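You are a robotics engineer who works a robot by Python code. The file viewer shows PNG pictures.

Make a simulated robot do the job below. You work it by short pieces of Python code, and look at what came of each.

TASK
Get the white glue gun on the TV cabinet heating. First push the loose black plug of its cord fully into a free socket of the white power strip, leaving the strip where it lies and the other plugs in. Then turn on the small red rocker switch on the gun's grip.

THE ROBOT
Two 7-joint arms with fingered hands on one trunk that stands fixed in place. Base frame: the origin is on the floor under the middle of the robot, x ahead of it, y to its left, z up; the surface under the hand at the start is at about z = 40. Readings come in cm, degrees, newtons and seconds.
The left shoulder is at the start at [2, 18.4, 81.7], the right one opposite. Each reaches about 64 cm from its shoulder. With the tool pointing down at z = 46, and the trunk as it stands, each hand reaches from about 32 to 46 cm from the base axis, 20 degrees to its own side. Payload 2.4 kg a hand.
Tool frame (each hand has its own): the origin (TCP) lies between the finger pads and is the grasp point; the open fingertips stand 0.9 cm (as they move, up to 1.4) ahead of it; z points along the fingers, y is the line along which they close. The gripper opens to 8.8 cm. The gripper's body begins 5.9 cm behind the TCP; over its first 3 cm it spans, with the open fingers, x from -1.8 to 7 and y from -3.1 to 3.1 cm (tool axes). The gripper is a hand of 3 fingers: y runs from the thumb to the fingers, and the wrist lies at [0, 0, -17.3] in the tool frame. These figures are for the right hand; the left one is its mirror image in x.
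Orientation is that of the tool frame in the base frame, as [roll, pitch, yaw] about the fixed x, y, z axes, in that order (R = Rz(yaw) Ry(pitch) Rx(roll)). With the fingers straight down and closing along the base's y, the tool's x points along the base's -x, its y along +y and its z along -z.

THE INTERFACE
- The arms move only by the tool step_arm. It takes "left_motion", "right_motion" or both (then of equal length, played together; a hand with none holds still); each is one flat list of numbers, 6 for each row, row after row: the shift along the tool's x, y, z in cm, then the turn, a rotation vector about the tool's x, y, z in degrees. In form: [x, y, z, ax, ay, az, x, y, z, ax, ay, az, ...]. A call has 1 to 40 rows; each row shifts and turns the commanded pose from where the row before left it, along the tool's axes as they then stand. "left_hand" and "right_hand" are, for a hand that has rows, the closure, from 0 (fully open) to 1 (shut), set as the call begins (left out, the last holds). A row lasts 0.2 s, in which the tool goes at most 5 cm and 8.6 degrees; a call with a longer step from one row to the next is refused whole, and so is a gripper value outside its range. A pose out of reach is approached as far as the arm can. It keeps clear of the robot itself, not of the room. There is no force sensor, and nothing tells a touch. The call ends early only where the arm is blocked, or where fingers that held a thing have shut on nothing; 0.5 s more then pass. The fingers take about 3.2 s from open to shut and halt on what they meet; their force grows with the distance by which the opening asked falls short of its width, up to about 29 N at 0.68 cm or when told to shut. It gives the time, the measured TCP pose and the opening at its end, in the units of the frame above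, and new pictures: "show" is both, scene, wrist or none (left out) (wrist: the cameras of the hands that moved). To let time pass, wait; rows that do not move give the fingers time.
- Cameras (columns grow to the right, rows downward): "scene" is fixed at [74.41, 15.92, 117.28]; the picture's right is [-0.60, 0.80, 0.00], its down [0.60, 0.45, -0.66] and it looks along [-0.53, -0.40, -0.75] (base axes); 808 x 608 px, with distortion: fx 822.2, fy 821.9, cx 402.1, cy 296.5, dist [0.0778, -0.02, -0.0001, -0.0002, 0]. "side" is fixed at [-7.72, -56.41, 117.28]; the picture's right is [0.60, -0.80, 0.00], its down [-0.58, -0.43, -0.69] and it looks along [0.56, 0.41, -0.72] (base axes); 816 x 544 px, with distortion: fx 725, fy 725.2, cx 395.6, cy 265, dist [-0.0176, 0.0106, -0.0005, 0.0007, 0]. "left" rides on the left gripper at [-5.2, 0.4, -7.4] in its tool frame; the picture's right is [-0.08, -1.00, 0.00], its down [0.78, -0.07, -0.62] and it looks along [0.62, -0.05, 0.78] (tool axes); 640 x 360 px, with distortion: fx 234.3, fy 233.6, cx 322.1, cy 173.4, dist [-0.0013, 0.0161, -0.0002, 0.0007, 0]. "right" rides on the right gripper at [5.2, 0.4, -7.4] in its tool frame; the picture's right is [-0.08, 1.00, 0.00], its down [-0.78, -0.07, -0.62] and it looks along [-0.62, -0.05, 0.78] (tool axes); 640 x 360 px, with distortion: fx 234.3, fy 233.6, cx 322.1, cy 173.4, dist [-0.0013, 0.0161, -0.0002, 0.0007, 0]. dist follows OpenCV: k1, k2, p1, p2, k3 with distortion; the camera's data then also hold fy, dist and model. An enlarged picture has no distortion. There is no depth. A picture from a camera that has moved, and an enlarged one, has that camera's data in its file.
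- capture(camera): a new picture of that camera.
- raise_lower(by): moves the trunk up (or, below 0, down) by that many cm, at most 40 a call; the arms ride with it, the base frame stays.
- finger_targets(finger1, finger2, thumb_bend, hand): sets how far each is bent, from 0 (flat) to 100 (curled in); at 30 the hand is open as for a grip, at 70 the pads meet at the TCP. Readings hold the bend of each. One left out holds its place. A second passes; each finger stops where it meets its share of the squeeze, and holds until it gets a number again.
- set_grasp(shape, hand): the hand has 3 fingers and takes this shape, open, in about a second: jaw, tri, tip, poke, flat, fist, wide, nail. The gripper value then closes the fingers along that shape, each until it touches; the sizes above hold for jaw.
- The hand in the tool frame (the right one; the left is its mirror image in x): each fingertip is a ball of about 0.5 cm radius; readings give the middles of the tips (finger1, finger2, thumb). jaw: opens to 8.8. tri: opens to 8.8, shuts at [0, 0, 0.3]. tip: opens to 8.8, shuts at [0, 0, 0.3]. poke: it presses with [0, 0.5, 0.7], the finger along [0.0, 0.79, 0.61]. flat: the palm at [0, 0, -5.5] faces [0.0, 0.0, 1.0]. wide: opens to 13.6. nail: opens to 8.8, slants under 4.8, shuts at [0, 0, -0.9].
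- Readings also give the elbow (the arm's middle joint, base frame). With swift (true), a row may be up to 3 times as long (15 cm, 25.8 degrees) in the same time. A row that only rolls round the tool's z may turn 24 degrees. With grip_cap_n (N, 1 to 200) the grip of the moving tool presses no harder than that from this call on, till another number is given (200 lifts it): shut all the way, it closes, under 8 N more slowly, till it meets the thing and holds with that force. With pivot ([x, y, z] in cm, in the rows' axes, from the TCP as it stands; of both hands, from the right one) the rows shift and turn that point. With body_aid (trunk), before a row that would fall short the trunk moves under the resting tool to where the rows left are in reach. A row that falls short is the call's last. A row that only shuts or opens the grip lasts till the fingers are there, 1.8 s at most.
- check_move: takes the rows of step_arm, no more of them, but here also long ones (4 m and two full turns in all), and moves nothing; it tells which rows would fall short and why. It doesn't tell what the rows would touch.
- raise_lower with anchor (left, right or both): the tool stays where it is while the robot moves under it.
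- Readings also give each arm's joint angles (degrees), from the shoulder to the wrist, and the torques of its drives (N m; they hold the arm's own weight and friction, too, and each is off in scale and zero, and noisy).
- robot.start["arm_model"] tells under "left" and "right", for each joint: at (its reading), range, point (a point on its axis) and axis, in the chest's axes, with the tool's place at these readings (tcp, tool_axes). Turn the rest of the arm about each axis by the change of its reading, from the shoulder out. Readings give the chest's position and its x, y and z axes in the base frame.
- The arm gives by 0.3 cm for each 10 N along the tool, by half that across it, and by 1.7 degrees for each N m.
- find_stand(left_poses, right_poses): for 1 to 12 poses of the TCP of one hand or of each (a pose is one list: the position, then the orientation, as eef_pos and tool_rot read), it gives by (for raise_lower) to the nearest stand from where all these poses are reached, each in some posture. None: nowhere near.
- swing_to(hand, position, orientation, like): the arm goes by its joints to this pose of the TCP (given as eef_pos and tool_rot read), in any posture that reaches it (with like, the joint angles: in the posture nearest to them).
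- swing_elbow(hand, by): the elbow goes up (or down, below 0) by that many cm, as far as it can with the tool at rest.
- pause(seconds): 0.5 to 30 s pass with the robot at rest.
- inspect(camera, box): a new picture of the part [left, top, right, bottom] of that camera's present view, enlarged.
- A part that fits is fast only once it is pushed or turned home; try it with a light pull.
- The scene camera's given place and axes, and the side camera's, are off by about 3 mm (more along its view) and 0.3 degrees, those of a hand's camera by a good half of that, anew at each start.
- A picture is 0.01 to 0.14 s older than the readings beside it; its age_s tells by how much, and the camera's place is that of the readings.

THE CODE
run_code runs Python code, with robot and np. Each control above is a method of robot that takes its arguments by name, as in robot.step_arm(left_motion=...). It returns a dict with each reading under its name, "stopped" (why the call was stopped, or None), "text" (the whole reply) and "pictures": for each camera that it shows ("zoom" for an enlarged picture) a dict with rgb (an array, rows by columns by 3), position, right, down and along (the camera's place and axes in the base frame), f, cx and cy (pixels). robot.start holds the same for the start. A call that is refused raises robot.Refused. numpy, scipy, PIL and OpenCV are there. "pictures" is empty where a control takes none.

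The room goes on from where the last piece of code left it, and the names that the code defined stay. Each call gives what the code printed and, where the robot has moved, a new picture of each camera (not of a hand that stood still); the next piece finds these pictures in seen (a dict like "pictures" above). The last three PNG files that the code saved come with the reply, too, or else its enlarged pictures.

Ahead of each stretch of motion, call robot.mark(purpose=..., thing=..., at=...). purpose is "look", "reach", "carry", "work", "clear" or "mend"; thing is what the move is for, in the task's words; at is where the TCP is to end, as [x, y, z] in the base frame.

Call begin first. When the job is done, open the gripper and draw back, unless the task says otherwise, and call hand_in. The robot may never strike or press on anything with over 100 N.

Request:
begin()

```text
The code runs in /workdir/runs/start0.
clock: 0.0
left_eef_pos: [27.49, -2.61, 65.88]
left_tool_rot: [-180.0, 0.0, -179.9]
left_finger_gap: 8.8
left_shape: jaw
left_bend: [30.0, 30.0, 30.0]
left_fingertips: [[-0.88, 4.88, 0.23], [0.81, 4.87, 0.38], [0.04, -5.01, 0.31]]
left_joint angles: [111.1, 6.0, 71.9, 101.9, 108.3, 71.2, -0.5]
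left_joint torques: [6.82, 0.64, 2.46, -0.24, -0.04, -0.07, 0.1]
left_elbow: [24.51, 18.68, 89.37]
right_eef_pos: [21.83, -24.25, 69.09]
right_tool_rot: [180.0, 0.1, -180.0]
right_finger_gap: 8.8
right_shape: jaw
right_bend: [30.0, 30.0, 30.0]
right_fingertips: [[0.85, 4.96, 0.38], [-0.84, 4.89, 0.39], [-0.04, -4.94, 0.36]]
right_joint angles: [169.5, 8.1, -13.6, 138.8, -10.9, -29.6, -95.4]
right_joint torques: [3.46, -1.17, 0.3, -1.64, 0.0, -0.01, -0.01]
right_elbow: [8.84, -22.5, 104.53]
trunk travel left (down, up): [-3.0, 80.0]
chest position: [-0.02, 0.06, 81.7]
chest axes: [[1.0, 0.0002, -0.0002], [-0.0002, 1.0, 0.0001], [0.0002, -0.0001, 1.0]]
at 0 s; pictures: scene, right, left, side
```

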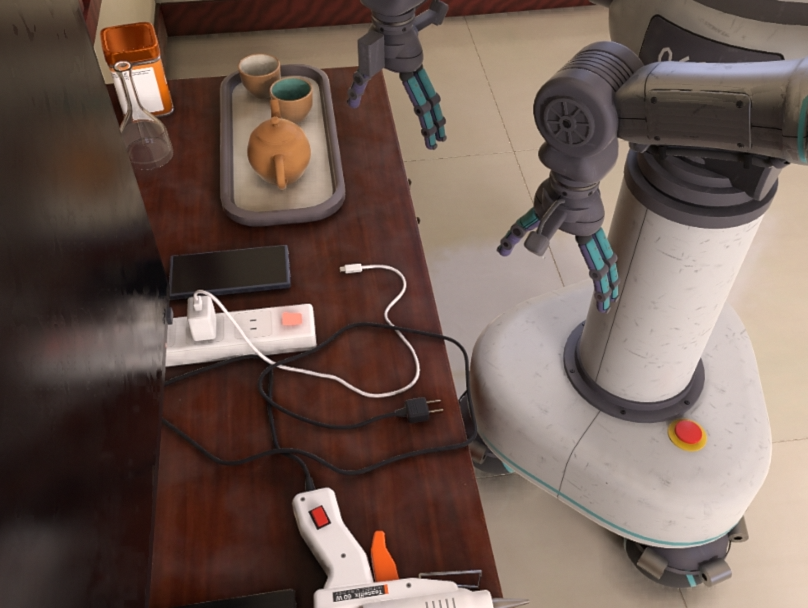

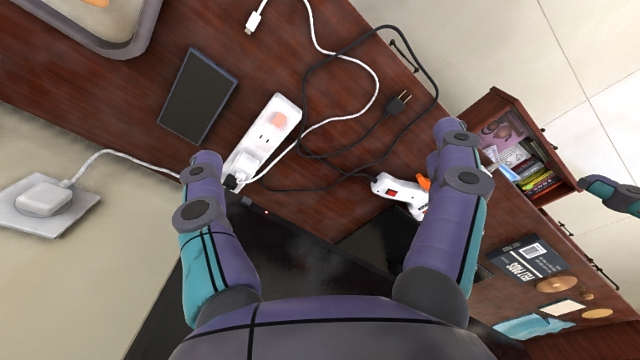

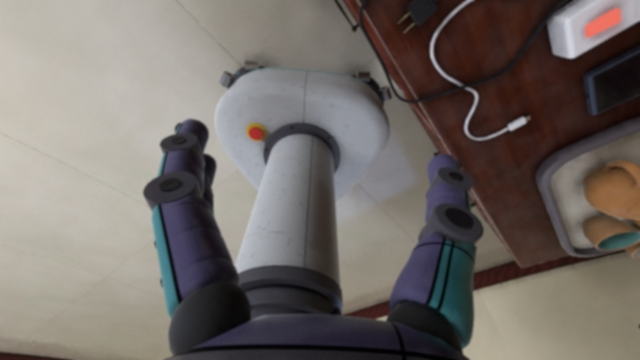

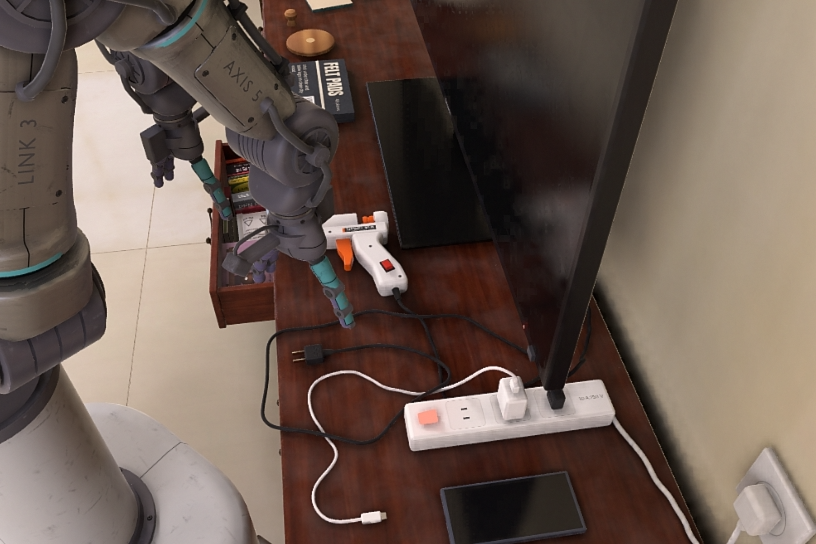

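```python
from PIL import Image
import json
print(robot.start.keys())
print(json.dumps(robot.start['arm_model'],default=lambda o: np.array(o).tolist()))
for k,p in robot.start['pictures'].items():
    print(k,{a:(b if a!='rgb' else b.shape) for a,b in p.items()})
Z={}
Z['sc_plug']=robot.inspect(camera='scene',box=[375,375,465,445])['pictures']['zoom']
Z['sd_plug']=robot.inspect(camera='side',box=[275,320,365,385])['pictures']['zoom']
Z['sd_strip']=robot.inspect(camera='side',box=[395,360,545,460])['pictures']['zoom']
for k,p in Z.items():
    print(k,{a:(b if a!='rgb' else b.shape) for a,b in p.items()})
```

```text
dict_keys(['stopped', 'text', 'clock', 'left_eef_pos', 'left_tool_rot', 'left_finger_gap', 'left_shape', 'left_bend', 'left_fingertips', 'left_joint angles', 'left_joint torques', 'left_elbow', 'right_eef_pos', 'right_tool_rot', 'right_finger_gap', 'right_shape', 'right_bend', 'right_fingertips', 'right_joint angles', 'right_joint torques', 'right_elbow', 'trunk travel left (down, up)', 'chest position', 'chest axes', 'pictures', 'arm_model'])
{"left": {"at": [111.09, 6.02, 71.86, 101.89, 108.28, 71.18, -0.49], "range": [[-66.0, 170.0], [-23.0, 147.0], [-147.0, 147.0], [2.0, 144.0], [-164.0, 164.0], [-115.0, 115.0], [-172.0, 172.0]], "point": [[1.98, 12.32, 0.02], [1.98, 18.44, 0.02], [8.64, 19.19, 2.59], [24.71, 18.47, 7.92], [27.27, 11.54, 6.42], [27.41, -2.67, 1.57], [27.42, -2.66, -3.93]], "axis": [[0.0, -1.0, 0.0001], [-0.3601, 0.0001, 0.9329], [-0.9278, -0.105, -0.3581], [0.3117, 0.3096, -0.8983], [-0.0095, 0.9464, 0.3228], [1.0, 0.0097, 0.0011], [-0.0011, -0.0003, 1.0]], "slides": [false, false, false, false, false, false, false], "tcp": [27.43, -2.66, -15.73], "tool_axes": [[-1.0, -0.0012, -0.0011], [-0.0012, 1.0, 0.0003], [0.0011, 0.0003, -1.0]]}, "right":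 {"at": [169.55, 8.12, -13.56, 138.76, -10.87, -29.56, -95.38], "range": [[-66.0, 170.0], [-23.0, 147.0], [-147.0, 147.0], [2.0, 144.0], [-164.0, 164.0], [-115.0, 115.0], [-172.0, 172.0]], "point": [[1.98, -12.31, 0.02], [1.98, -18.43, 0.02], [3.27, -19.44, 7.01], [8.76, -22.41, 22.77], [14.41, -23.44, 17.89], [21.79, -24.15, 4.83], [21.79, -24.15, -0.67]], "axis": [[0.0, -1.0, 0.0001], [0.9834, 0.0, -0.1812], [0.1794, -0.1411, 0.9736], [0.2555, 0.9624, 0.0924], [0.4913, -0.0469, -0.8697], [-0.0939, -0.9956, 0.0007], [0.0002, -0.0007, -1.0]], "slides": [false, false, false, false, false, false, false], "tcp": [21.79, -24.16, -12.48], "tool_axes": [[-1.0, 0.0001, -0.0002], [0.0001, 1.0, -0.0007], [0.0002, -0.0007, -1.0]]}}
scene {'position': array([ 74.41,  15.92, 117.28]), 'right': array([-0.6006,  0.7996,  0.    ]), 'down': array([ 0.5979,  0.4491, -0.664 ]), 'along': array([-0.5309, -0.3988, -0.7477]), 'f': 822.2, 'cx': 402.1, 'cy': 296.5, 'fy': 821.9, 'dist': array([ 0.0778, -0.02  , -0.0001, -0.0002,  0.    ]), 'model': 'radial', 'age_s': 0.116, 'rgb': (608, 808, 3)}
right {'position': array([ 16.73, -23.68,  76.49]), 'right': array([ 0.086 ,  0.9963, -0.0013]), 'down': array([ 0.7817, -0.0667,  0.62  ]), 'along': array([ 0.6176, -0.0544, -0.7845]), 'f': 234.3, 'cx': 322.1, 'cy': 173.4, 'fy': 233.6, 'dist': array([-0.0013,  0.0161, -0.0002,  0.0007,  0.    ]), 'model': 'radial', 'age_s': 0.055, 'rgb': (360, 640, 3)}
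left {'position': array([32.77, -2.27, 73.34]), 'right': array([ 0.0864, -0.9963, -0.001 ]), 'down': array([-0.7812, -0.0684,  0.6205]), 'along': array([-0.6182, -0.0529, -0.7842]), 'f': 234.3, 'cx': 322.1, 'cy': 173.4, 'fy': 233.6, 'dist': array([-0.0013,  0.0161, -0.0002,  0.0007,  0.    ]), 'model': 'radial', 'age_s': 0.024, 'rgb': (360, 640, 3)}
side {'position': array([ -7.72, -56.41, 117.28]), 'right': array([ 0.597 , -0.8022,  0.    ]), 'down': array([-0.579 , -0.4309, -0.6921]), 'along': array([ 0.5552,  0.4132, -0.7218]), 'f': 725.0, 'cx': 395.6, 'cy': 265.0, 'fy': 725.2, 'dist': array([-0.0176,  0.0106, -0.0005,  0.0007,  0.    ]), 'model': 'radial', 'age_s': 0.118, 'rgb': (544, 816, 3)}
sc_plug {'position': array([ 74.41,  15.92, 117.28]), 'right': array([-0.6006,  0.7996,  0.    ]), 'down': array([ 0.5979,  0.4491, -0.664 ]), 'along': array([-0.5309, -0.3988, -0.7477]), 'f': 7186.6, 'cx': 247.8, 'cy': -685.9, 'age_s': 0.116, 'rgb': (609, 808, 3)}
sd_plug {'position': array([ -7.72, -56.41, 117.28]), 'right': array([ 0.597 , -0.8022,  0.    ]), 'down': array([-0.579 , -0.4309, -0.6921]), 'along': array([ 0.5552,  0.4132, -0.7218]), 'f': 6026.4, 'cx': 1037.1, 'cy': -457.1, 'age_s': 0.118, 'rgb': (542, 816, 3)}
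sd_strip {'position': array([ -7.72, -56.41, 117.28]), 'right': array([ 0.597 , -0.8022,  0.    ]), 'down': array([-0.579 , -0.4309, -0.6921]), 'along': array([ 0.5552,  0.4132, -0.7218]), 'f': 3916.2, 'cx': 5.6, 'cy': -513.3, 'age_s': 0.118, 'rgb': (542, 816, 3)}
at 0 s; pictures: 002_zoom.png, 003_zoom.png, 004_zoom.png
```

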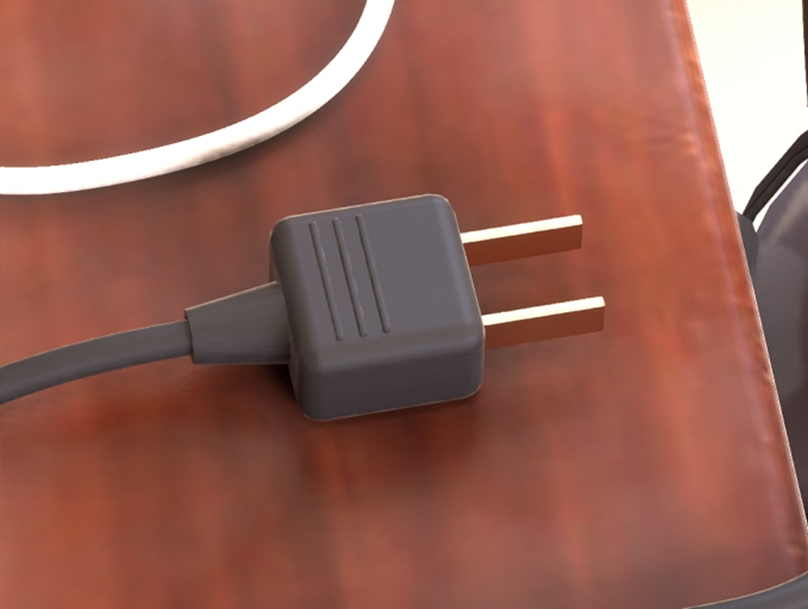

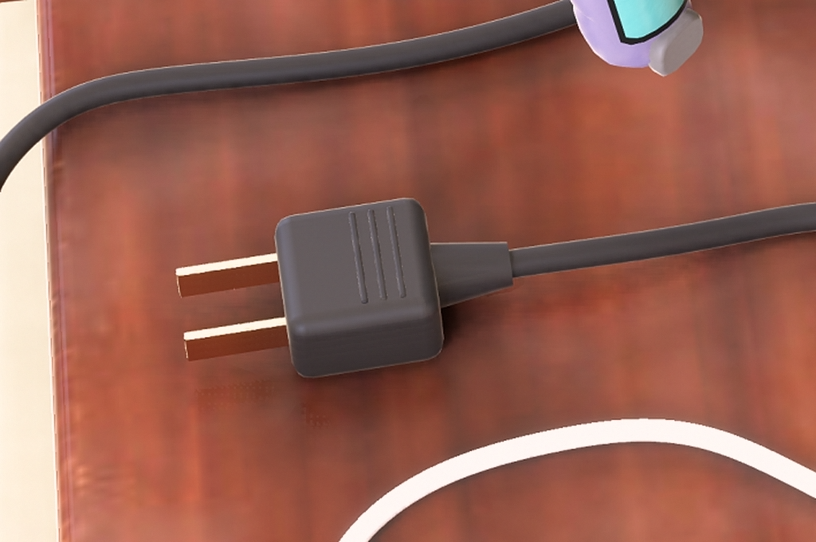

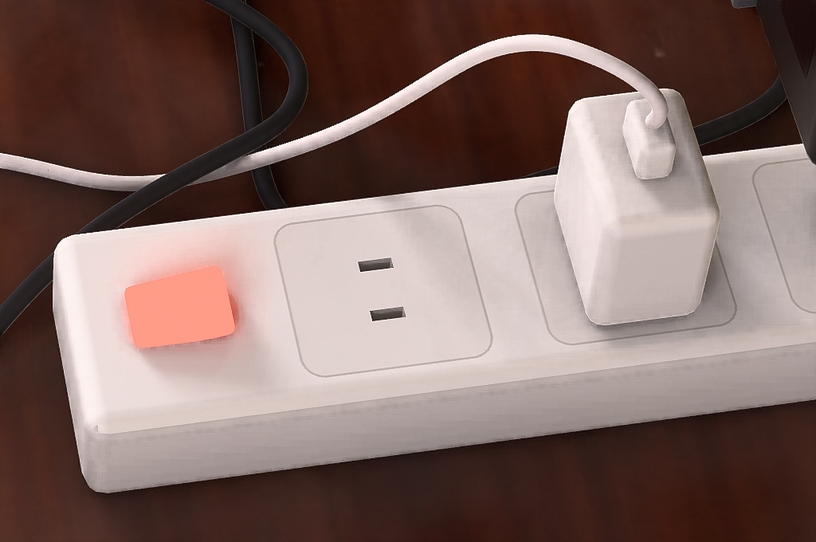

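```python
Z['sc_strip']=robot.inspect(camera='scene',box=[160,270,330,390])['pictures']['zoom']
Z['sc_sw']=robot.inspect(camera='scene',box=[275,480,375,555])['pictures']['zoom']
Z['sd_sw']=robot.inspect(camera='side',box=[340,235,440,305])['pictures']['zoom']
```

```text
at 0 s; pictures: 005_zoom.png, 006_zoom.png, 007_zoom.png
```

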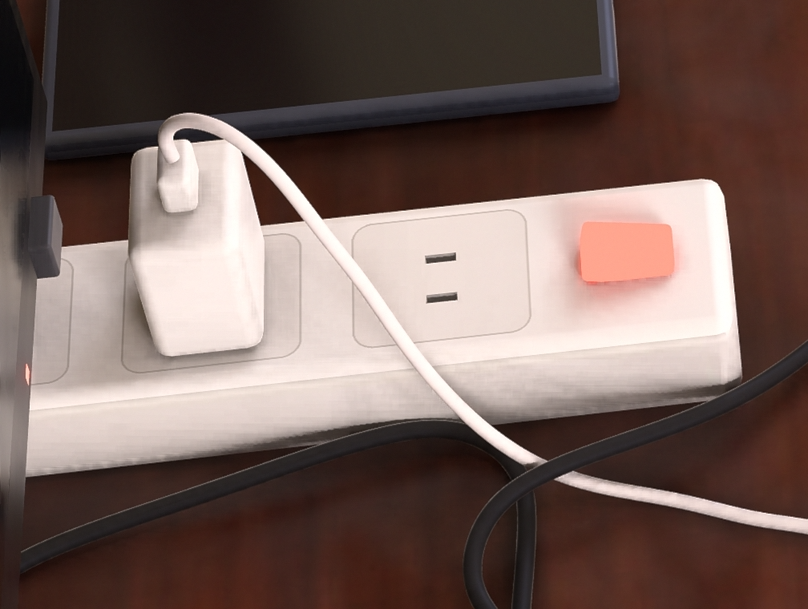

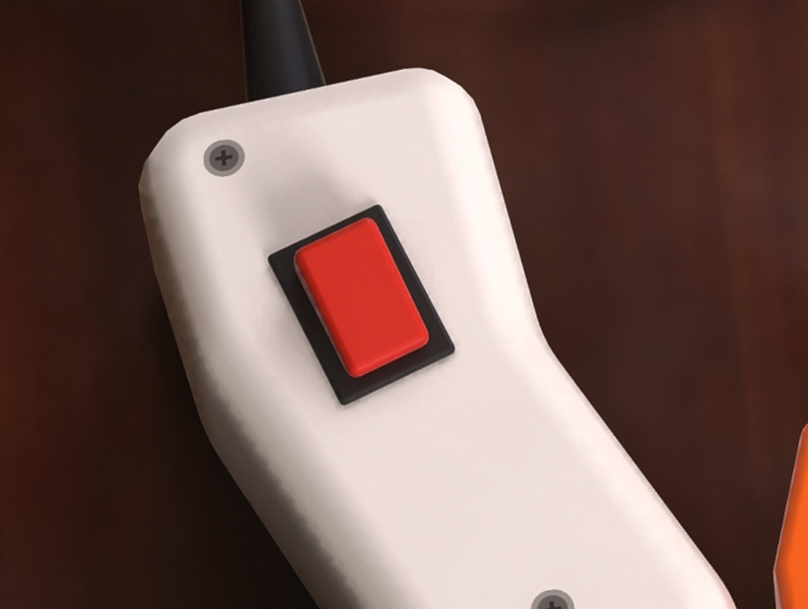

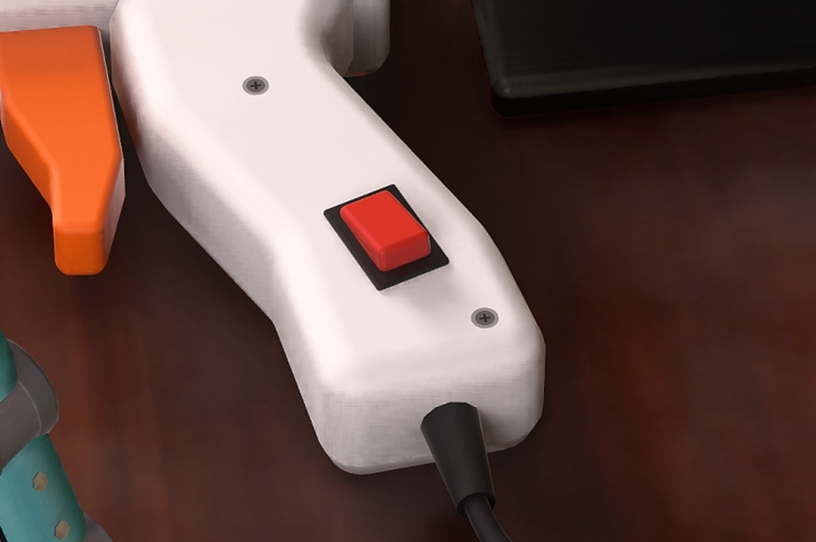

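```python
Z['sc_cord']=robot.inspect(camera='scene',box=[150,260,500,520])['pictures']['zoom']
Z['sd_cord']=robot.inspect(camera='side',box=[250,250,630,500])['pictures']['zoom']
Z['r_cord']=robot.inspect(camera='right',box=[190,10,470,230])['pictures']['zoom']
```

```text
at 0 s; pictures: 008_zoom.png, 009_zoom.png, 010_zoom.png
```

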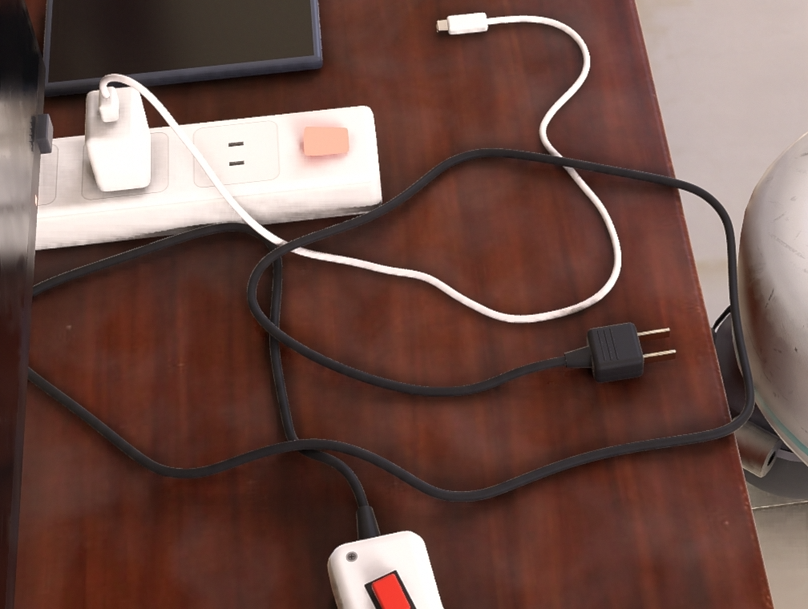

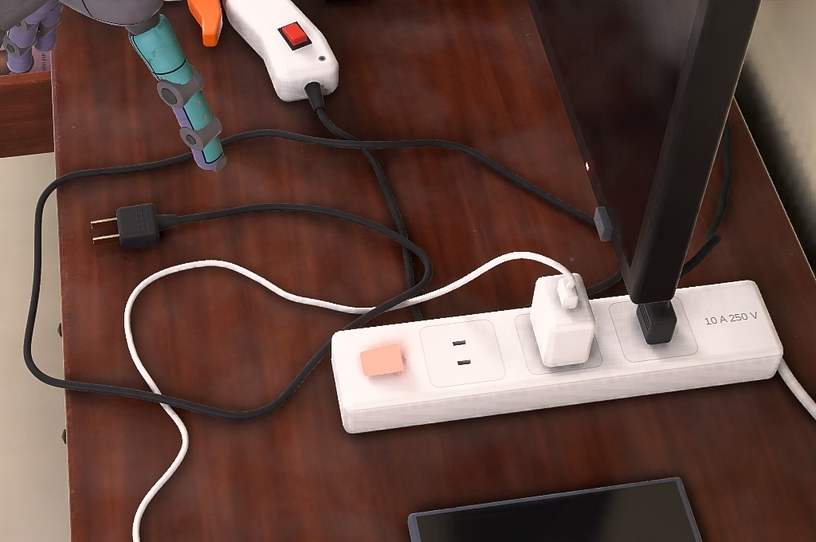

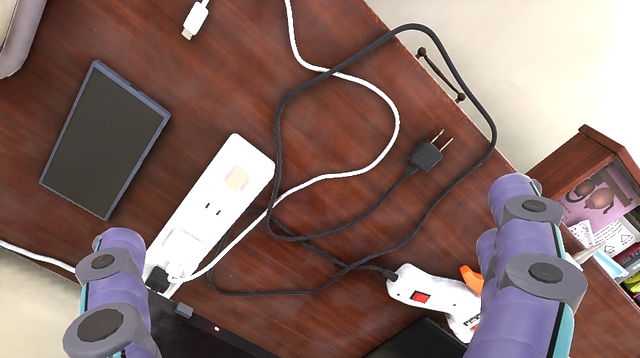

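```python
import cv2
from scipy.spatial.transform import Rotation as Rot
np.set_printoptions(precision=2,suppress=True,linewidth=150)
def ray(p,u,v):
    if 'dist' in p and p['dist'] is not None:
        K=np.array([[p['f'],0,p['cx']],[0,p.get('fy',p['f']),p['cy']],[0,0,1]])
        x,y=cv2.undistortPoints(np.array([[[u,v]]],float),K,np.array(p['dist']))[0,0]
    else:
        x=(u-p['cx'])/p['f'];y=(v-p['cy'])/p['f']
    d=x*np.array(p['right'])+y*np.array(p['down'])+np.array(p['along'])
    return np.array(p['position'],float),d/np.linalg.norm(d)
def proj(p,X):
    X=np.atleast_2d(X)-p['position']
    c=np.stack([X@p['right'],X@p['down'],X@p['along']],1)
    if 'dist' in p and p['dist'] is not None:
        K=np.array([[p['f'],0,p['cx']],[0,p.get('fy',p['f']),p['cy']],[0,0,1]])
        return cv2.projectPoints(c,np.zeros(3),np.zeros(3),K,np.array(p['dist']))[0][:,0]
    return np.stack([p['cx']+p['f']*c[:,0]/c[:,2],p['cy']+p['f']*c[:,1]/c[:,2]],1)
def tri(*obs):
    A=np.zeros((3,3));b=np.zeros(3);rs=[]
    for p,u,v in obs:
        o,d=ray(p,u,v);M=np.eye(3)-np.outer(d,d);A+=M;b+=M@o;rs.append((o,M))
    X=np.linalg.solve(A,b)
    return X,np.array([M@(X-o) for o,M in rs])
def onz(p,u,v,z):
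    o,d=ray(p,u,v);return o+d*(z-o[2])/d[2]
def T(name,*obs):
    X,r=tri(*obs);print(name,X,'res',r[0]);return X
a,b=Z['sc_plug'],Z['sd_plug']
tipA=T('blade tip -y side top',(a,581,218),(b,184,336))
tipB=T('blade tip +y side top',(a,604,300),(b,176,272))
T('rib1 a',(a,313,224),(b,404,297));T('rib1 b',(a,340,339),(b,391,207))
T('rib3 a',(a,359,217),(b,365,302));T('rib3 b',(a,387,332),(b,352,212))
T('relief end',(a,189,335),(b,511,263))
a,b=Z['sc_strip'],Z['sd_strip']
s1=T('slot1',(a,440.5,258),(b,387.5,314))
s2=T('slot2',(a,441.5,297),(b,375.5,264.5))
T('usb top',(a,172,155),(b,655,122))
T('usb arc',(a,190,120),(b,640,80))
T('strip sw',(a,583,223),(b,233,333));T('strip sw',(a,672,226),(b,138,348))
a,b=Z['sc_sw'],Z['sd_sw']
T('screw',(a,224,158),(b,484,318));T('screw2',(a,552,607),(b,255,85))
T('bezel1',(a,268,257),(b,449,261));T('bezel2',(a,380,205),(b,380,289));T('bezel3',(a,455,349),(b,323,210));T('bezel4',(a,342,403),(b,395,184))
T('red1',(a,296,250),(b,428,234));T('red2',(a,374,216),(b,380,250));T('red3',(a,428,338),(b,340,207));T('red4',(a,352,372),(b,387,190))
a,b=Z['sc_cord'],Z['sd_cord']
T('tv led',(a,39,197),(b,587,166))
T('tv ir',(a,42,130),(b,603,222))
```

```text
blade tip -y side top [ 29.63 -12.15  40.51] res [-0.11  0.12  0.02]
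blade tip +y side top [ 30.48 -11.2   40.51] res [-0.11  0.12  0.02]
rib1 a [ 32.03 -14.67  40.97] res [-0.11  0.12  0.01]
rib1 b [ 33.24 -13.35  40.99] res [-0.11  0.12  0.01]
rib3 a [ 31.59 -14.25  40.98] res [-0.11  0.13  0.01]
rib3 b [ 32.8  -12.93  40.99] res [-0.11  0.13  0.01]
relief end [ 33.94 -15.2   40.24] res [-0.11  0.13  0.01]
slot1 [ 34.77 -35.57  42.51] res [-0.16  0.19 -0.04]
slot2 [ 35.67 -34.67  42.52] res [-0.16  0.19 -0.04]
usb top [ 39.11 -39.08  47.87] res [-0.16  0.18 -0.06]
usb arc [ 38.84 -38.56  49.23] res [-0.09  0.11 -0.04]
strip sw [ 32.08 -33.25  42.97] res [-0.15  0.17 -0.03]
strip sw [ 30.67 -31.66  42.65] res [-0.12  0.14 -0.02]
screw [ 48.61 -15.52  42.46] res [-0.15  0.17 -0.02]
screw2 [50.71 -8.56 42.63] res [-0.14  0.16 -0.01]
bezel1 [ 49.32 -14.19  42.53] res [-0.15  0.17 -0.02]
bezel2 [ 47.98 -13.57  42.52] res [-0.13  0.15 -0.01]
bezel3 [ 48.9  -11.57  42.61] res [-0.14  0.16 -0.01]
bezel4 [ 50.24 -12.22  42.59] res [-0.13  0.15 -0.01]
red1 [ 49.22 -13.77  43.06] res [-0.14  0.16 -0.02]
red2 [ 48.34 -13.31  43.09] res [-0.13  0.15 -0.01]
red3 [ 49.04 -11.87  42.75] res [-0.14  0.16 -0.01]
red4 [ 49.91 -12.31  42.75] res [-0.15  0.16 -0.01]
tv led [ 45.93 -36.02  49.07] res [-0.14  0.16 -0.06]
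tv ir [ 43.08 -38.76  49.13] res [-0.21  0.24 -0.1 ]
at 0 s; pictures: none, as the robot has not moved
```

```python
Z['sc_rh']=robot.inspect(camera='scene',box=[310,10,490,160])['pictures']['zoom']
Z['sd_rh']=robot.inspect(camera='side',box=[205,215,385,340])['pictures']['zoom']
Z['sc_lh']=robot.inspect(camera='scene',box=[480,180,650,320])['pictures']['zoom']
```

```text
at 0 s; pictures: 011_zoom.png, 012_zoom.png, 013_zoom.png
```

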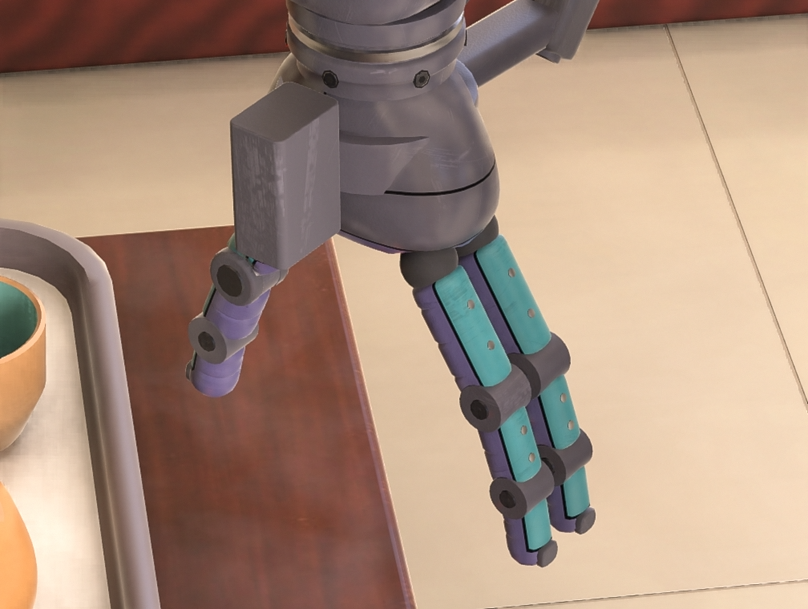

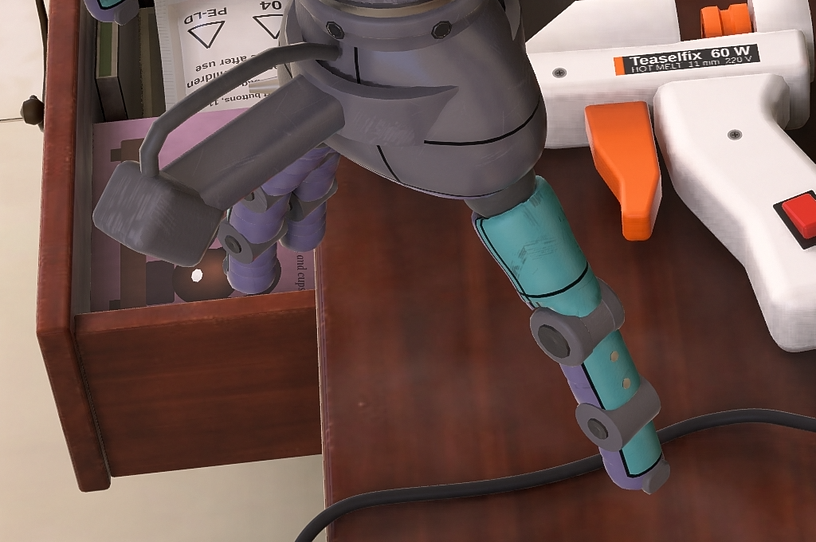

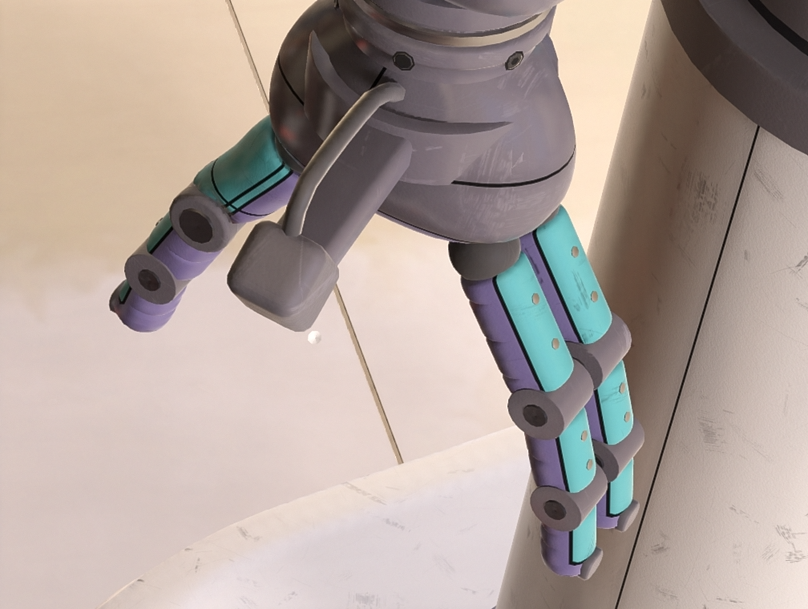

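```python
Z['r_plug']=robot.inspect(camera='right',box=[350,72,450,132])['pictures']['zoom']
Z['r_strip']=robot.inspect(camera='right',box=[215,95,325,165])['pictures']['zoom']
Z['r_sw']=robot.inspect(camera='right',box=[345,160,451,220])['pictures']['zoom']
```

```text
at 0 s; pictures: 014_zoom.png, 015_zoom.png, 016_zoom.png
```

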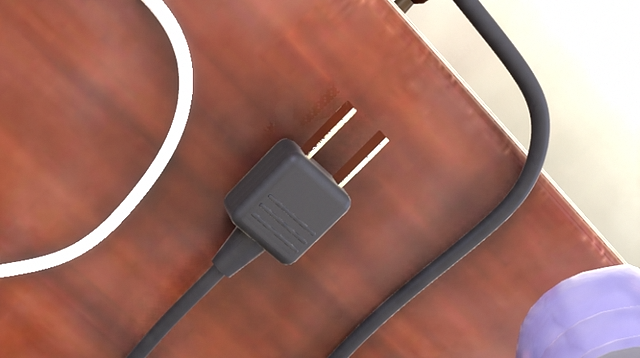

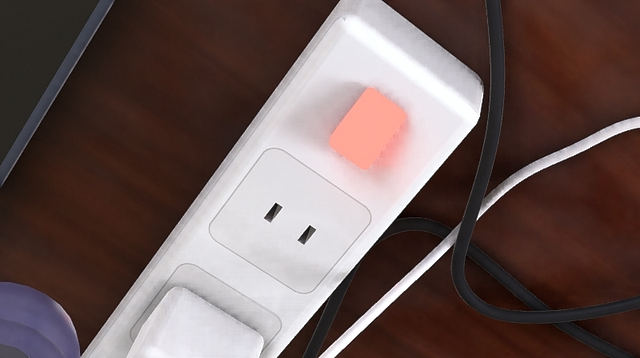

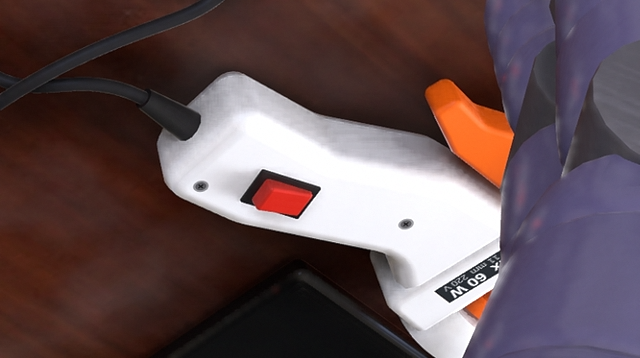

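```python
Z['l_plug']=robot.inspect(camera='left',box=[365,0,471,60])['pictures']['zoom']
Z['l_usb']=robot.inspect(camera='left',box=[465,95,571,155])['pictures']['zoom']
Z['sc_usb']=robot.inspect(camera='scene',box=[300,230,410,310])['pictures']['zoom']
Z['sd_usb']=robot.inspect(camera='side',box=[330,480,426,544])['pictures']['zoom']
Z['r_usb']=robot.inspect(camera='right',box=[205,0,311,60])['pictures']['zoom']
def save(name,*ims):
    h=max(i.shape[0] for i in ims);w=sum(i.shape[1] for i in ims)
    o=np.zeros((h,w,3),np.uint8);x=0
    for i in ims:
        o[:i.shape[0],x:x+i.shape[1]]=i;x+=i.shape[1]
    Image.fromarray(o).save(name)
save('a.png',Z['l_plug']['rgb'],Z['l_usb']['rgb'])
save('b.png',Z['sc_usb']['rgb'])
save('c.png',Z['r_usb']['rgb'],Z['sd_usb']['rgb'])
r=robot.capture(camera='right');print(r.keys());print(r['text'])
for k in ['r_plug','r_usb','l_usb']:
    print({a:(b if a!='rgb' else b.shape) for a,b in Z[k].items()})
```

```text
dict_keys(['stopped', 'text', 'taken', 'pictures'])
taken
{'position': array([ 16.73, -23.68,  76.49]), 'right': array([ 0.09,  1.  , -0.  ]), 'down': array([ 0.78, -0.07,  0.62]), 'along': array([ 0.62, -0.05, -0.78]), 'f': 1394.9, 'cx': -142.7, 'cy': 605.0, 'age_s': 0.055, 'rgb': (358, 640, 3)}
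{'position': array([ 16.73, -23.68,  76.49]), 'right': array([ 0.09,  1.  , -0.  ]), 'down': array([ 0.78, -0.07,  0.62]), 'along': array([ 0.62, -0.05, -0.78]), 'f': 1406.6, 'cx': 704.1, 'cy': 1039.0, 'age_s': 0.055, 'rgb': (358, 640, 3)}
{'position': array([32.77, -2.27, 73.34]), 'right': array([ 0.09, -1.  , -0.  ]), 'down': array([-0.78, -0.07,  0.62]), 'along': array([-0.62, -0.05, -0.78]), 'f': 1394.9, 'cx': -830.0, 'cy': 466.0, 'age_s': 0.024, 'rgb': (358, 640, 3)}
at 0 s; pictures: a.png, b.png, c.png
```

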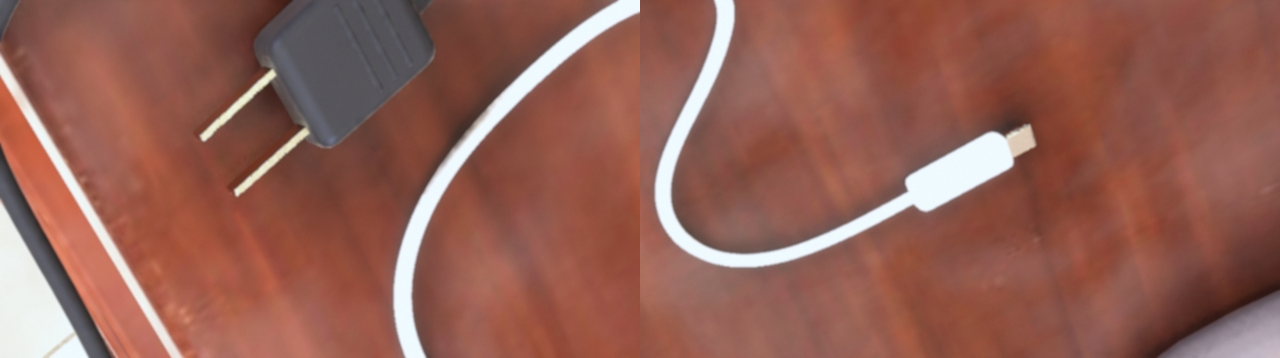

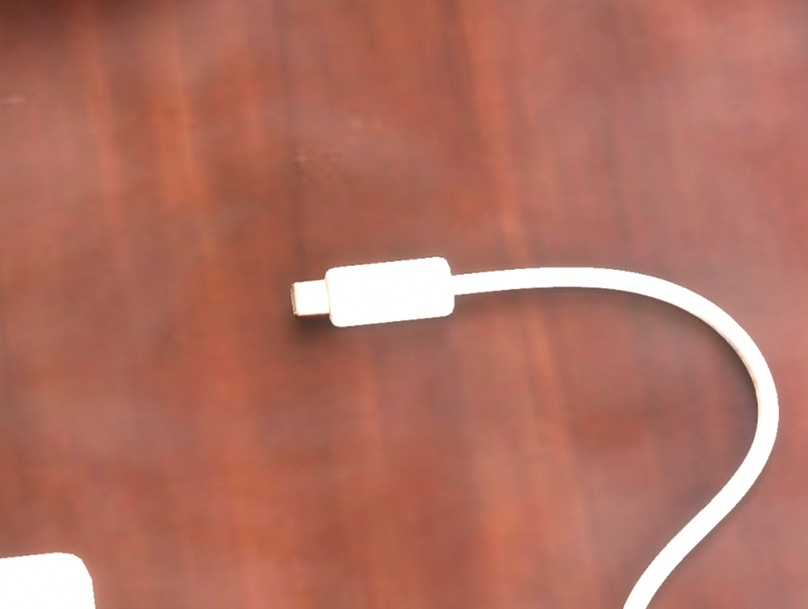

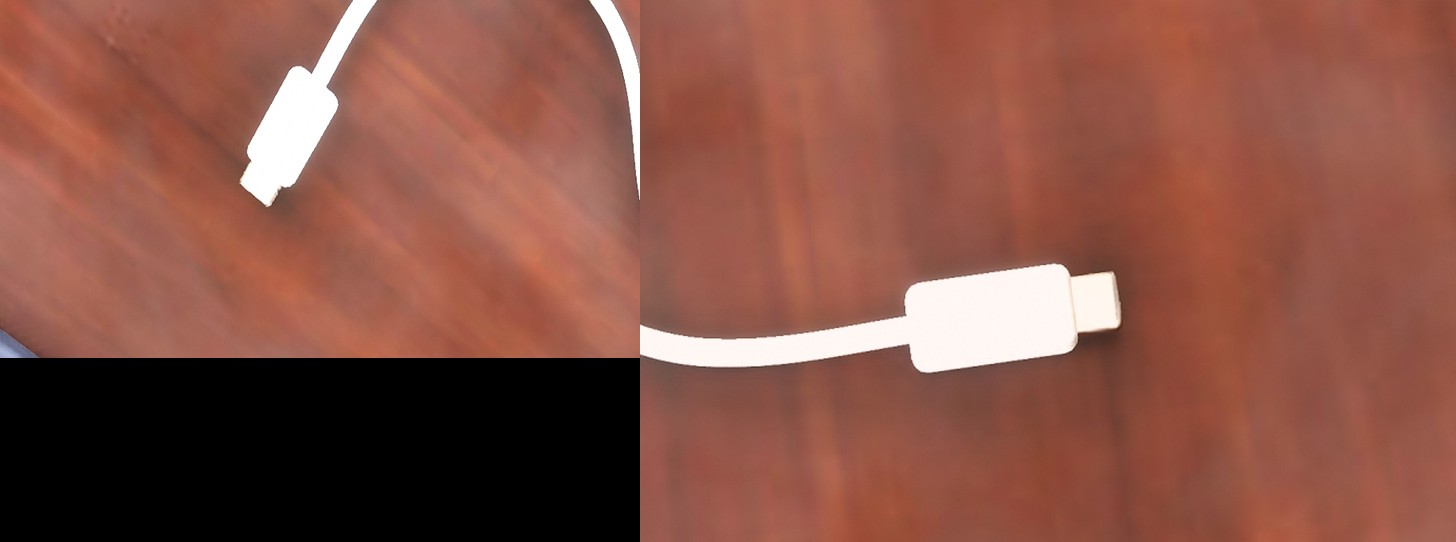

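```python
from scipy.optimize import least_squares
CAMS=['sc','sd','r','l']
def corr(p,x):
    q=dict(p);R=np.stack([p['right'],p['down'],p['along']],1)
    q['position']=np.array(p['position'])+R@x[:3]
    R2=R@Rot.from_rotvec(np.radians(x[3:6])).as_matrix()
    q['right'],q['down'],q['along']=R2.T
    return q
OBS={
'tipA':[('sc_plug',581.5,219),('sd_plug',184,336),('r_plug',355.5,109),('l_plug',235,193)],
'tipB':[('sc_plug',604,301),('sd_plug',176,272),('r_plug',387.5,139),('l_plug',202,138)],
's1':[('sc_strip',440.5,258),('sd_strip',387.5,314),('r_strip',273,212.5)],
's2':[('sc_strip',441.5,297),('sd_strip',375.5,264.5),('r_strip',307,235)],
'scr1':[('sc_sw',224,158),('sd_sw',484,318),('r_sw',200.5,186)],
'scr2':[('sc_sw',552,607),('sd_sw',255.5,85.5),('r_sw',406,224)],
'usb':[('sc_usb',294,298),('sd_usb',1118-640,299),('r_usb',255,194),('l_usb',1032.5-640,137)],
}
def ba(OBS,known={},verbose=True):
    names=list(OBS)
    X0=np.array([known[n][0] if n in known else tri(*[(Z[k],u,v) for k,u,v in OBS[n]])[0] for n in names])
    def res(x):
        C=x[:24].reshape(4,6);X=x[24:].reshape(-1,3);r=[]
        for i,c in enumerate(CAMS):
            s=1 if i<2 else .55
            r+=list(C[i]/(s*np.array([.2,.2,.35,.2,.2,.2])))
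        for n,P in zip(names,X):
            for k,u,v in OBS[n]:
                c=k.split('_')[0]
                q=corr(Z[k],C[CAMS.index(c)]);o,d=ray(q,u,v)
                e=(P-o)-d*((P-o)@d);r+=list(e/(.025 if c in('sc','sd') else .04))
            if n in known:r+=list((P-known[n][0])/known[n][1])
        return np.array(r)
    s=least_squares(res,np.r_[np.zeros(24),X0.ravel()])
    C=s.x[:24].reshape(4,6);X=dict(zip(names,s.x[24:].reshape(-1,3)))
    sd=np.sqrt(np.diag(np.linalg.inv(s.jac.T@s.jac)))[24:].reshape(-1,3)
    if verbose:
        print('cost',s.cost);print(C)
        for n,e in zip(names,sd):print(n,X[n],e)
    return C,X
C,X=ba(OBS)
def cz(k):return corr(Z[k],C[CAMS.index(k.split('_')[0])])
def pose(r,h='right'):
    return np.array(r[h+'_eef_pos'],float),Rot.from_euler('xyz',r[h+'_tool_rot'],degrees=True).as_matrix()
ims=[]
for k,h in [('sc_rh','right'),('sd_rh','right'),('sc_lh','left')]:
    p,R=pose(robot.start,h);q=cz(k);im=q['rgb'].copy()
    for t in [[.83,4.9,.33],[-.83,4.9,.33],[0,-4.98,.33]]:
        P=p+R@t;uv=proj(q,P)[0];rad=.5*q['f']/((P-q['position'])@q['along'])
        cv2.circle(im,tuple(int(a) for a in uv),int(rad),(0,255,0),1)
    save(k+'.png',im)
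```

```text
cost 9.397649694382764
[[ 0.02 -0.04  0.58  0.08  0.16  0.1 ]
 [-0.02 -0.1  -0.14  0.09  0.09  0.12]
 [-0.06  0.   -0.43  0.03  0.03 -0.13]
 [-0.06 -0.17  0.    0.1  -0.07 -0.06]]
tipA [ 29.63 -12.1   40.9 ] [0.1  0.09 0.17]
tipB [ 30.48 -11.17  40.91] [0.1  0.09 0.17]
s1 [ 34.64 -35.45  42.83] [0.11 0.11 0.16]
s2 [ 35.54 -34.55  42.85] [0.11 0.11 0.16]
scr1 [ 48.47 -15.52  42.91] [0.12 0.1  0.17]
scr2 [50.58 -8.61 43.11] [0.13 0.1  0.17]
usb [ 20.29 -34.32  40.19] [0.1  0.11 0.17]
at 0 s; pictures: sc_rh.png, sd_rh.png, sc_lh.png
```

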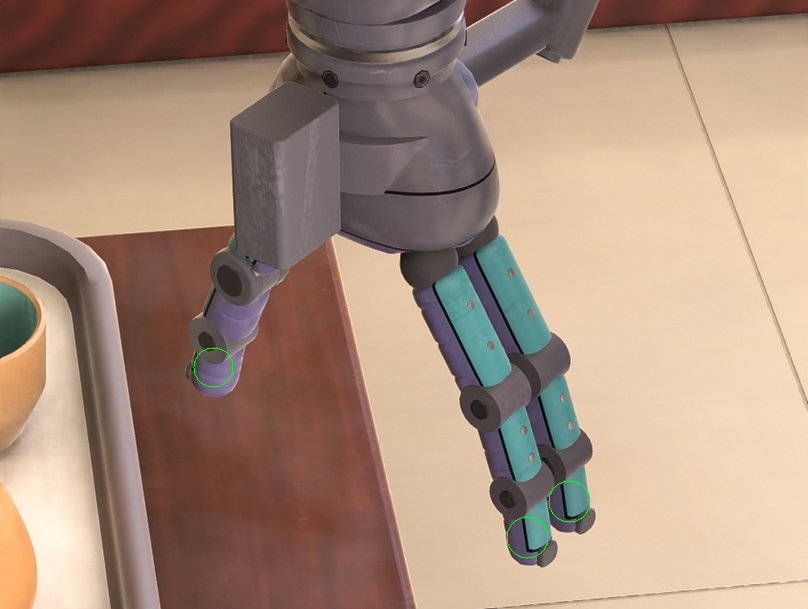

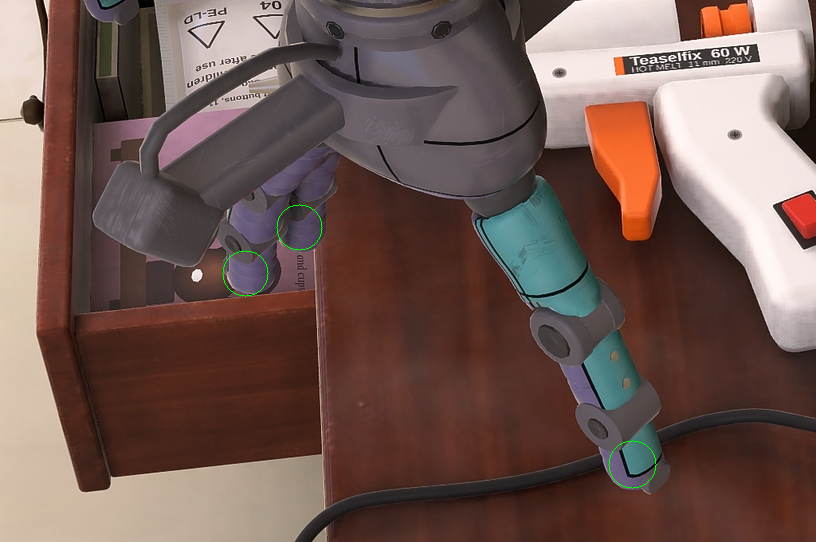

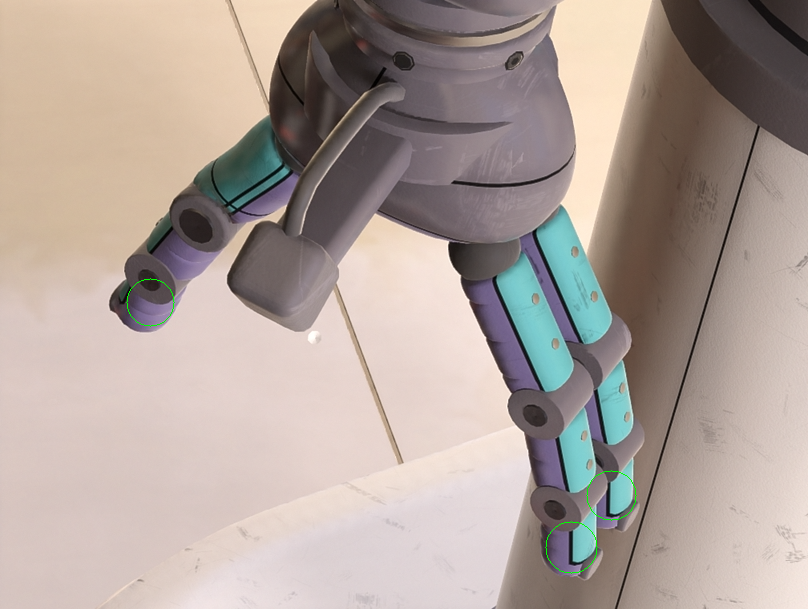

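```python
KN={}
p,R=pose(robot.start,'right')
KN['rt']=(p+R@[0,-4.98,.33],.1);OBS['rt']=[('sc_rh',215,373),('sd_rh',628,465)]
KN['rf1']=(p+R@[.83,4.9,.33],.1);OBS['rf1']=[('sc_rh',568,511),('sd_rh',251,269)]
KN['rf2']=(p+R@[-.83,4.9,.33],.1);OBS['rf2']=[('sc_rh',528,544),('sd_rh',303,226)]
p,R=pose(robot.start,'left')
KN['lt']=(p+R@[0,-4.98,.33],.1);OBS['lt']=[('sc_lh',149,305)]
KN['lf']=(p+R@[-.83,4.9,.33],.1);OBS['lf']=[('sc_lh',568,549)]
C,X=ba(OBS,KN)
def TC(name,*obs):
    return T(name,*[(cz(k),u,v) for k,u,v in obs])
rA=TC('rootA',('sc_plug',462,239),('sd_plug',286,321),('r_plug',309,157),('l_plug',307,130))
rB=TC('rootB',('sc_plug',483,320),('sd_plug',277,258),('r_plug',341,186),('l_plug',274,73))
TC('tipA bottom',('sc_plug',581,249),('sd_plug',187,360))
rel=TC('relief',('sc_plug',189,335),('sd_plug',511,263),('r_plug',221,269))
for n,o in {'r1a':[('sc_plug',313,224),('sd_plug',404,297)],'r1b':[('sc_plug',340,339),('sd_plug',391,207)],'r3a':[('sc_plug',359,217),('sd_plug',365,302)],'r3b':[('sc_plug',387,332),('sd_plug',352,212)]}.items():TC(n,*o)
tipM=(X['tipA']+X['tipB'])/2
f=tipM-rel;f[2]=0;f/=np.linalg.norm(f);print('f',f,np.degrees(np.arctan2(f[1],f[0])),'blade len',(tipM-(rA+rB)/2)@f,'relief',(tipM-rel)@f)
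def fib(n=200):
    i=np.arange(n)+.5;ph=np.arccos(1-2*i/n);th=np.pi*(1+5**.5)*i
    return np.stack([np.cos(th)*np.sin(ph),np.sin(th)*np.sin(ph),np.cos(ph)],1)
SPH=fib(600)
def rbox(L,W,H,r):
    c=np.array([[a,b,c] for a in(-r,-L+r) for b in(-W/2+r,W/2-r) for c in(-H/2+r,H/2-r)])
    return (c[:,None]+r*SPH[None]).reshape(-1,3)
SIL={'sc_plug':[(330,209),(400,198),(447,199),(466,255),(478,305),(483,365),(476,394),(430,405),(350,417),(306,417),(295,390),(271,270),(270,245),(278,221)],
'sd_plug':[(320,209),(380,201),(416,201),(427,232),(442,320),(438,355),(400,364),(330,375),(299,374),(291,352),(282,295),(275,240),(281,218)],
'r_plug':[(255,165),(235,189),(224,203),(232,221),(275,257),(289,264),(320,238),(343,213),(351,200),(325,170),(289,138)],
'l_plug':[(275,15),(254,43),(290,105),(328,147),(380,108),(420,72),(435,53),(425,22)]}
def plugframe(o,yaw):
    c,s=np.cos(yaw),np.sin(yaw);return np.array(o),np.array([[c,-s,0],[s,c,0],[0,0,1]])
def silres(q,P,pts):
    uv=proj(q,P);h=cv2.convexHull(uv.astype(np.float32))
    sc=((P.mean(0)-q['position'])@q['along'])/q['f']
    return [cv2.pointPolygonTest(h,(float(a),float(b)),True)*sc for a,b in pts]
def res(x):
    o,R=plugframe(x[:3],x[3]);P=rbox(*x[4:8])@R.T+o
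    return np.concatenate([silres(cz(k),P,pts) for k,pts in SIL.items()])
x0=np.r_[(rA+rB)/2-[0,0,.32],np.arctan2(f[1],f[0]),2.3,2.4,1.5,.25]
s=least_squares(res,x0,diff_step=1e-3);print(s.x,np.degrees(s.x[3]),np.abs(s.fun).max(),s.fun.std())
PO,PR=plugframe(s.x[:3],s.x[3]);DIM=s.x[4:8]
zt=PO[2]-DIM[2]/2;print('table',zt)
for uv in [(0,181),(150,165),(250,130),(330,85),(378,10)]:print('white',PR.T@(onz(cz('sc_plug'),*uv,zt+.2)-PO))
for uv in [(100,88),(250,72),(400,58),(550,18)]:print('black',PR.T@(onz(cz('sd_plug'),*uv,zt+.25)-PO))
```

```text
cost 14.961369066634202
[[ 0.03 -0.1   0.49  0.09  0.16  0.1 ]
 [ 0.   -0.09 -0.4   0.08  0.08  0.11]
 [-0.1  -0.02 -0.54  0.04  0.01 -0.14]
 [-0.05 -0.12  0.02  0.07 -0.05 -0.05]]
tipA [ 29.56 -12.13  40.91] [0.07 0.06 0.11]
tipB [ 30.41 -11.19  40.91] [0.07 0.06 0.11]
s1 [ 34.58 -35.52  42.84] [0.07 0.08 0.11]
s2 [ 35.48 -34.62  42.86] [0.07 0.08 0.1 ]
scr1 [ 48.43 -15.55  42.93] [0.09 0.07 0.11]
scr2 [50.54 -8.63 43.13] [0.09 0.07 0.11]
usb [ 20.21 -34.39  40.19] [0.07 0.08 0.11]
rt [ 21.77 -29.19  68.72] [0.05 0.05 0.05]
rf1 [ 21.12 -19.3   68.72] [0.05 0.05 0.05]
rf2 [ 22.7  -19.32  68.74] [0.05 0.05 0.05]
lt [27.49 -7.61 65.57] [0.07 0.06 0.08]
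lf [28.3   2.25 65.57] [0.08 0.06 0.08]
rootA [ 30.72 -13.19  40.91] res [ 0.01 -0.02  0.  ]
rootB [ 31.57 -12.26  40.92] res [ 0.01 -0.02  0.  ]
tipA bottom [ 29.56 -12.11  40.26] res [-0.  0.  0.]
relief [ 33.83 -15.19  40.66] res [ 0.01 -0.01 -0.  ]
r1a [ 31.93 -14.65  41.37] res [ 0.01 -0.01 -0.  ]
r1b [ 33.14 -13.34  41.4 ] res [ 0.01 -0.01 -0.  ]
r3a [ 31.5  -14.24  41.38] res [ 0. -0. -0.]
r3b [ 32.7  -12.92  41.41] res [ 0. -0. -0.]
f [-0.74  0.68  0.  ] 137.5176828495712 blade len 1.5768035150619768 relief 5.217404686302648
[ 31.17 -12.75  40.63   2.41   2.37   2.4    1.48   0.28] 138.08802804574975 0.06340726738151944 0.01770810667067705
table 39.88988781806571
white [-5.47  3.22 -0.54]
white [-3.52  3.08 -0.54]
white [-2.14  3.37 -0.54]
white [-0.97  3.86 -0.54]
white [-0.1   4.92 -0.54]
black [ 2.46 -5.25 -0.49]
black [ 0.02 -5.09 -0.49]
black [-2.44 -4.89 -0.49]
black [-4.99 -5.24 -0.49]
at 0 s; pictures: none, as the robot has not moved
```

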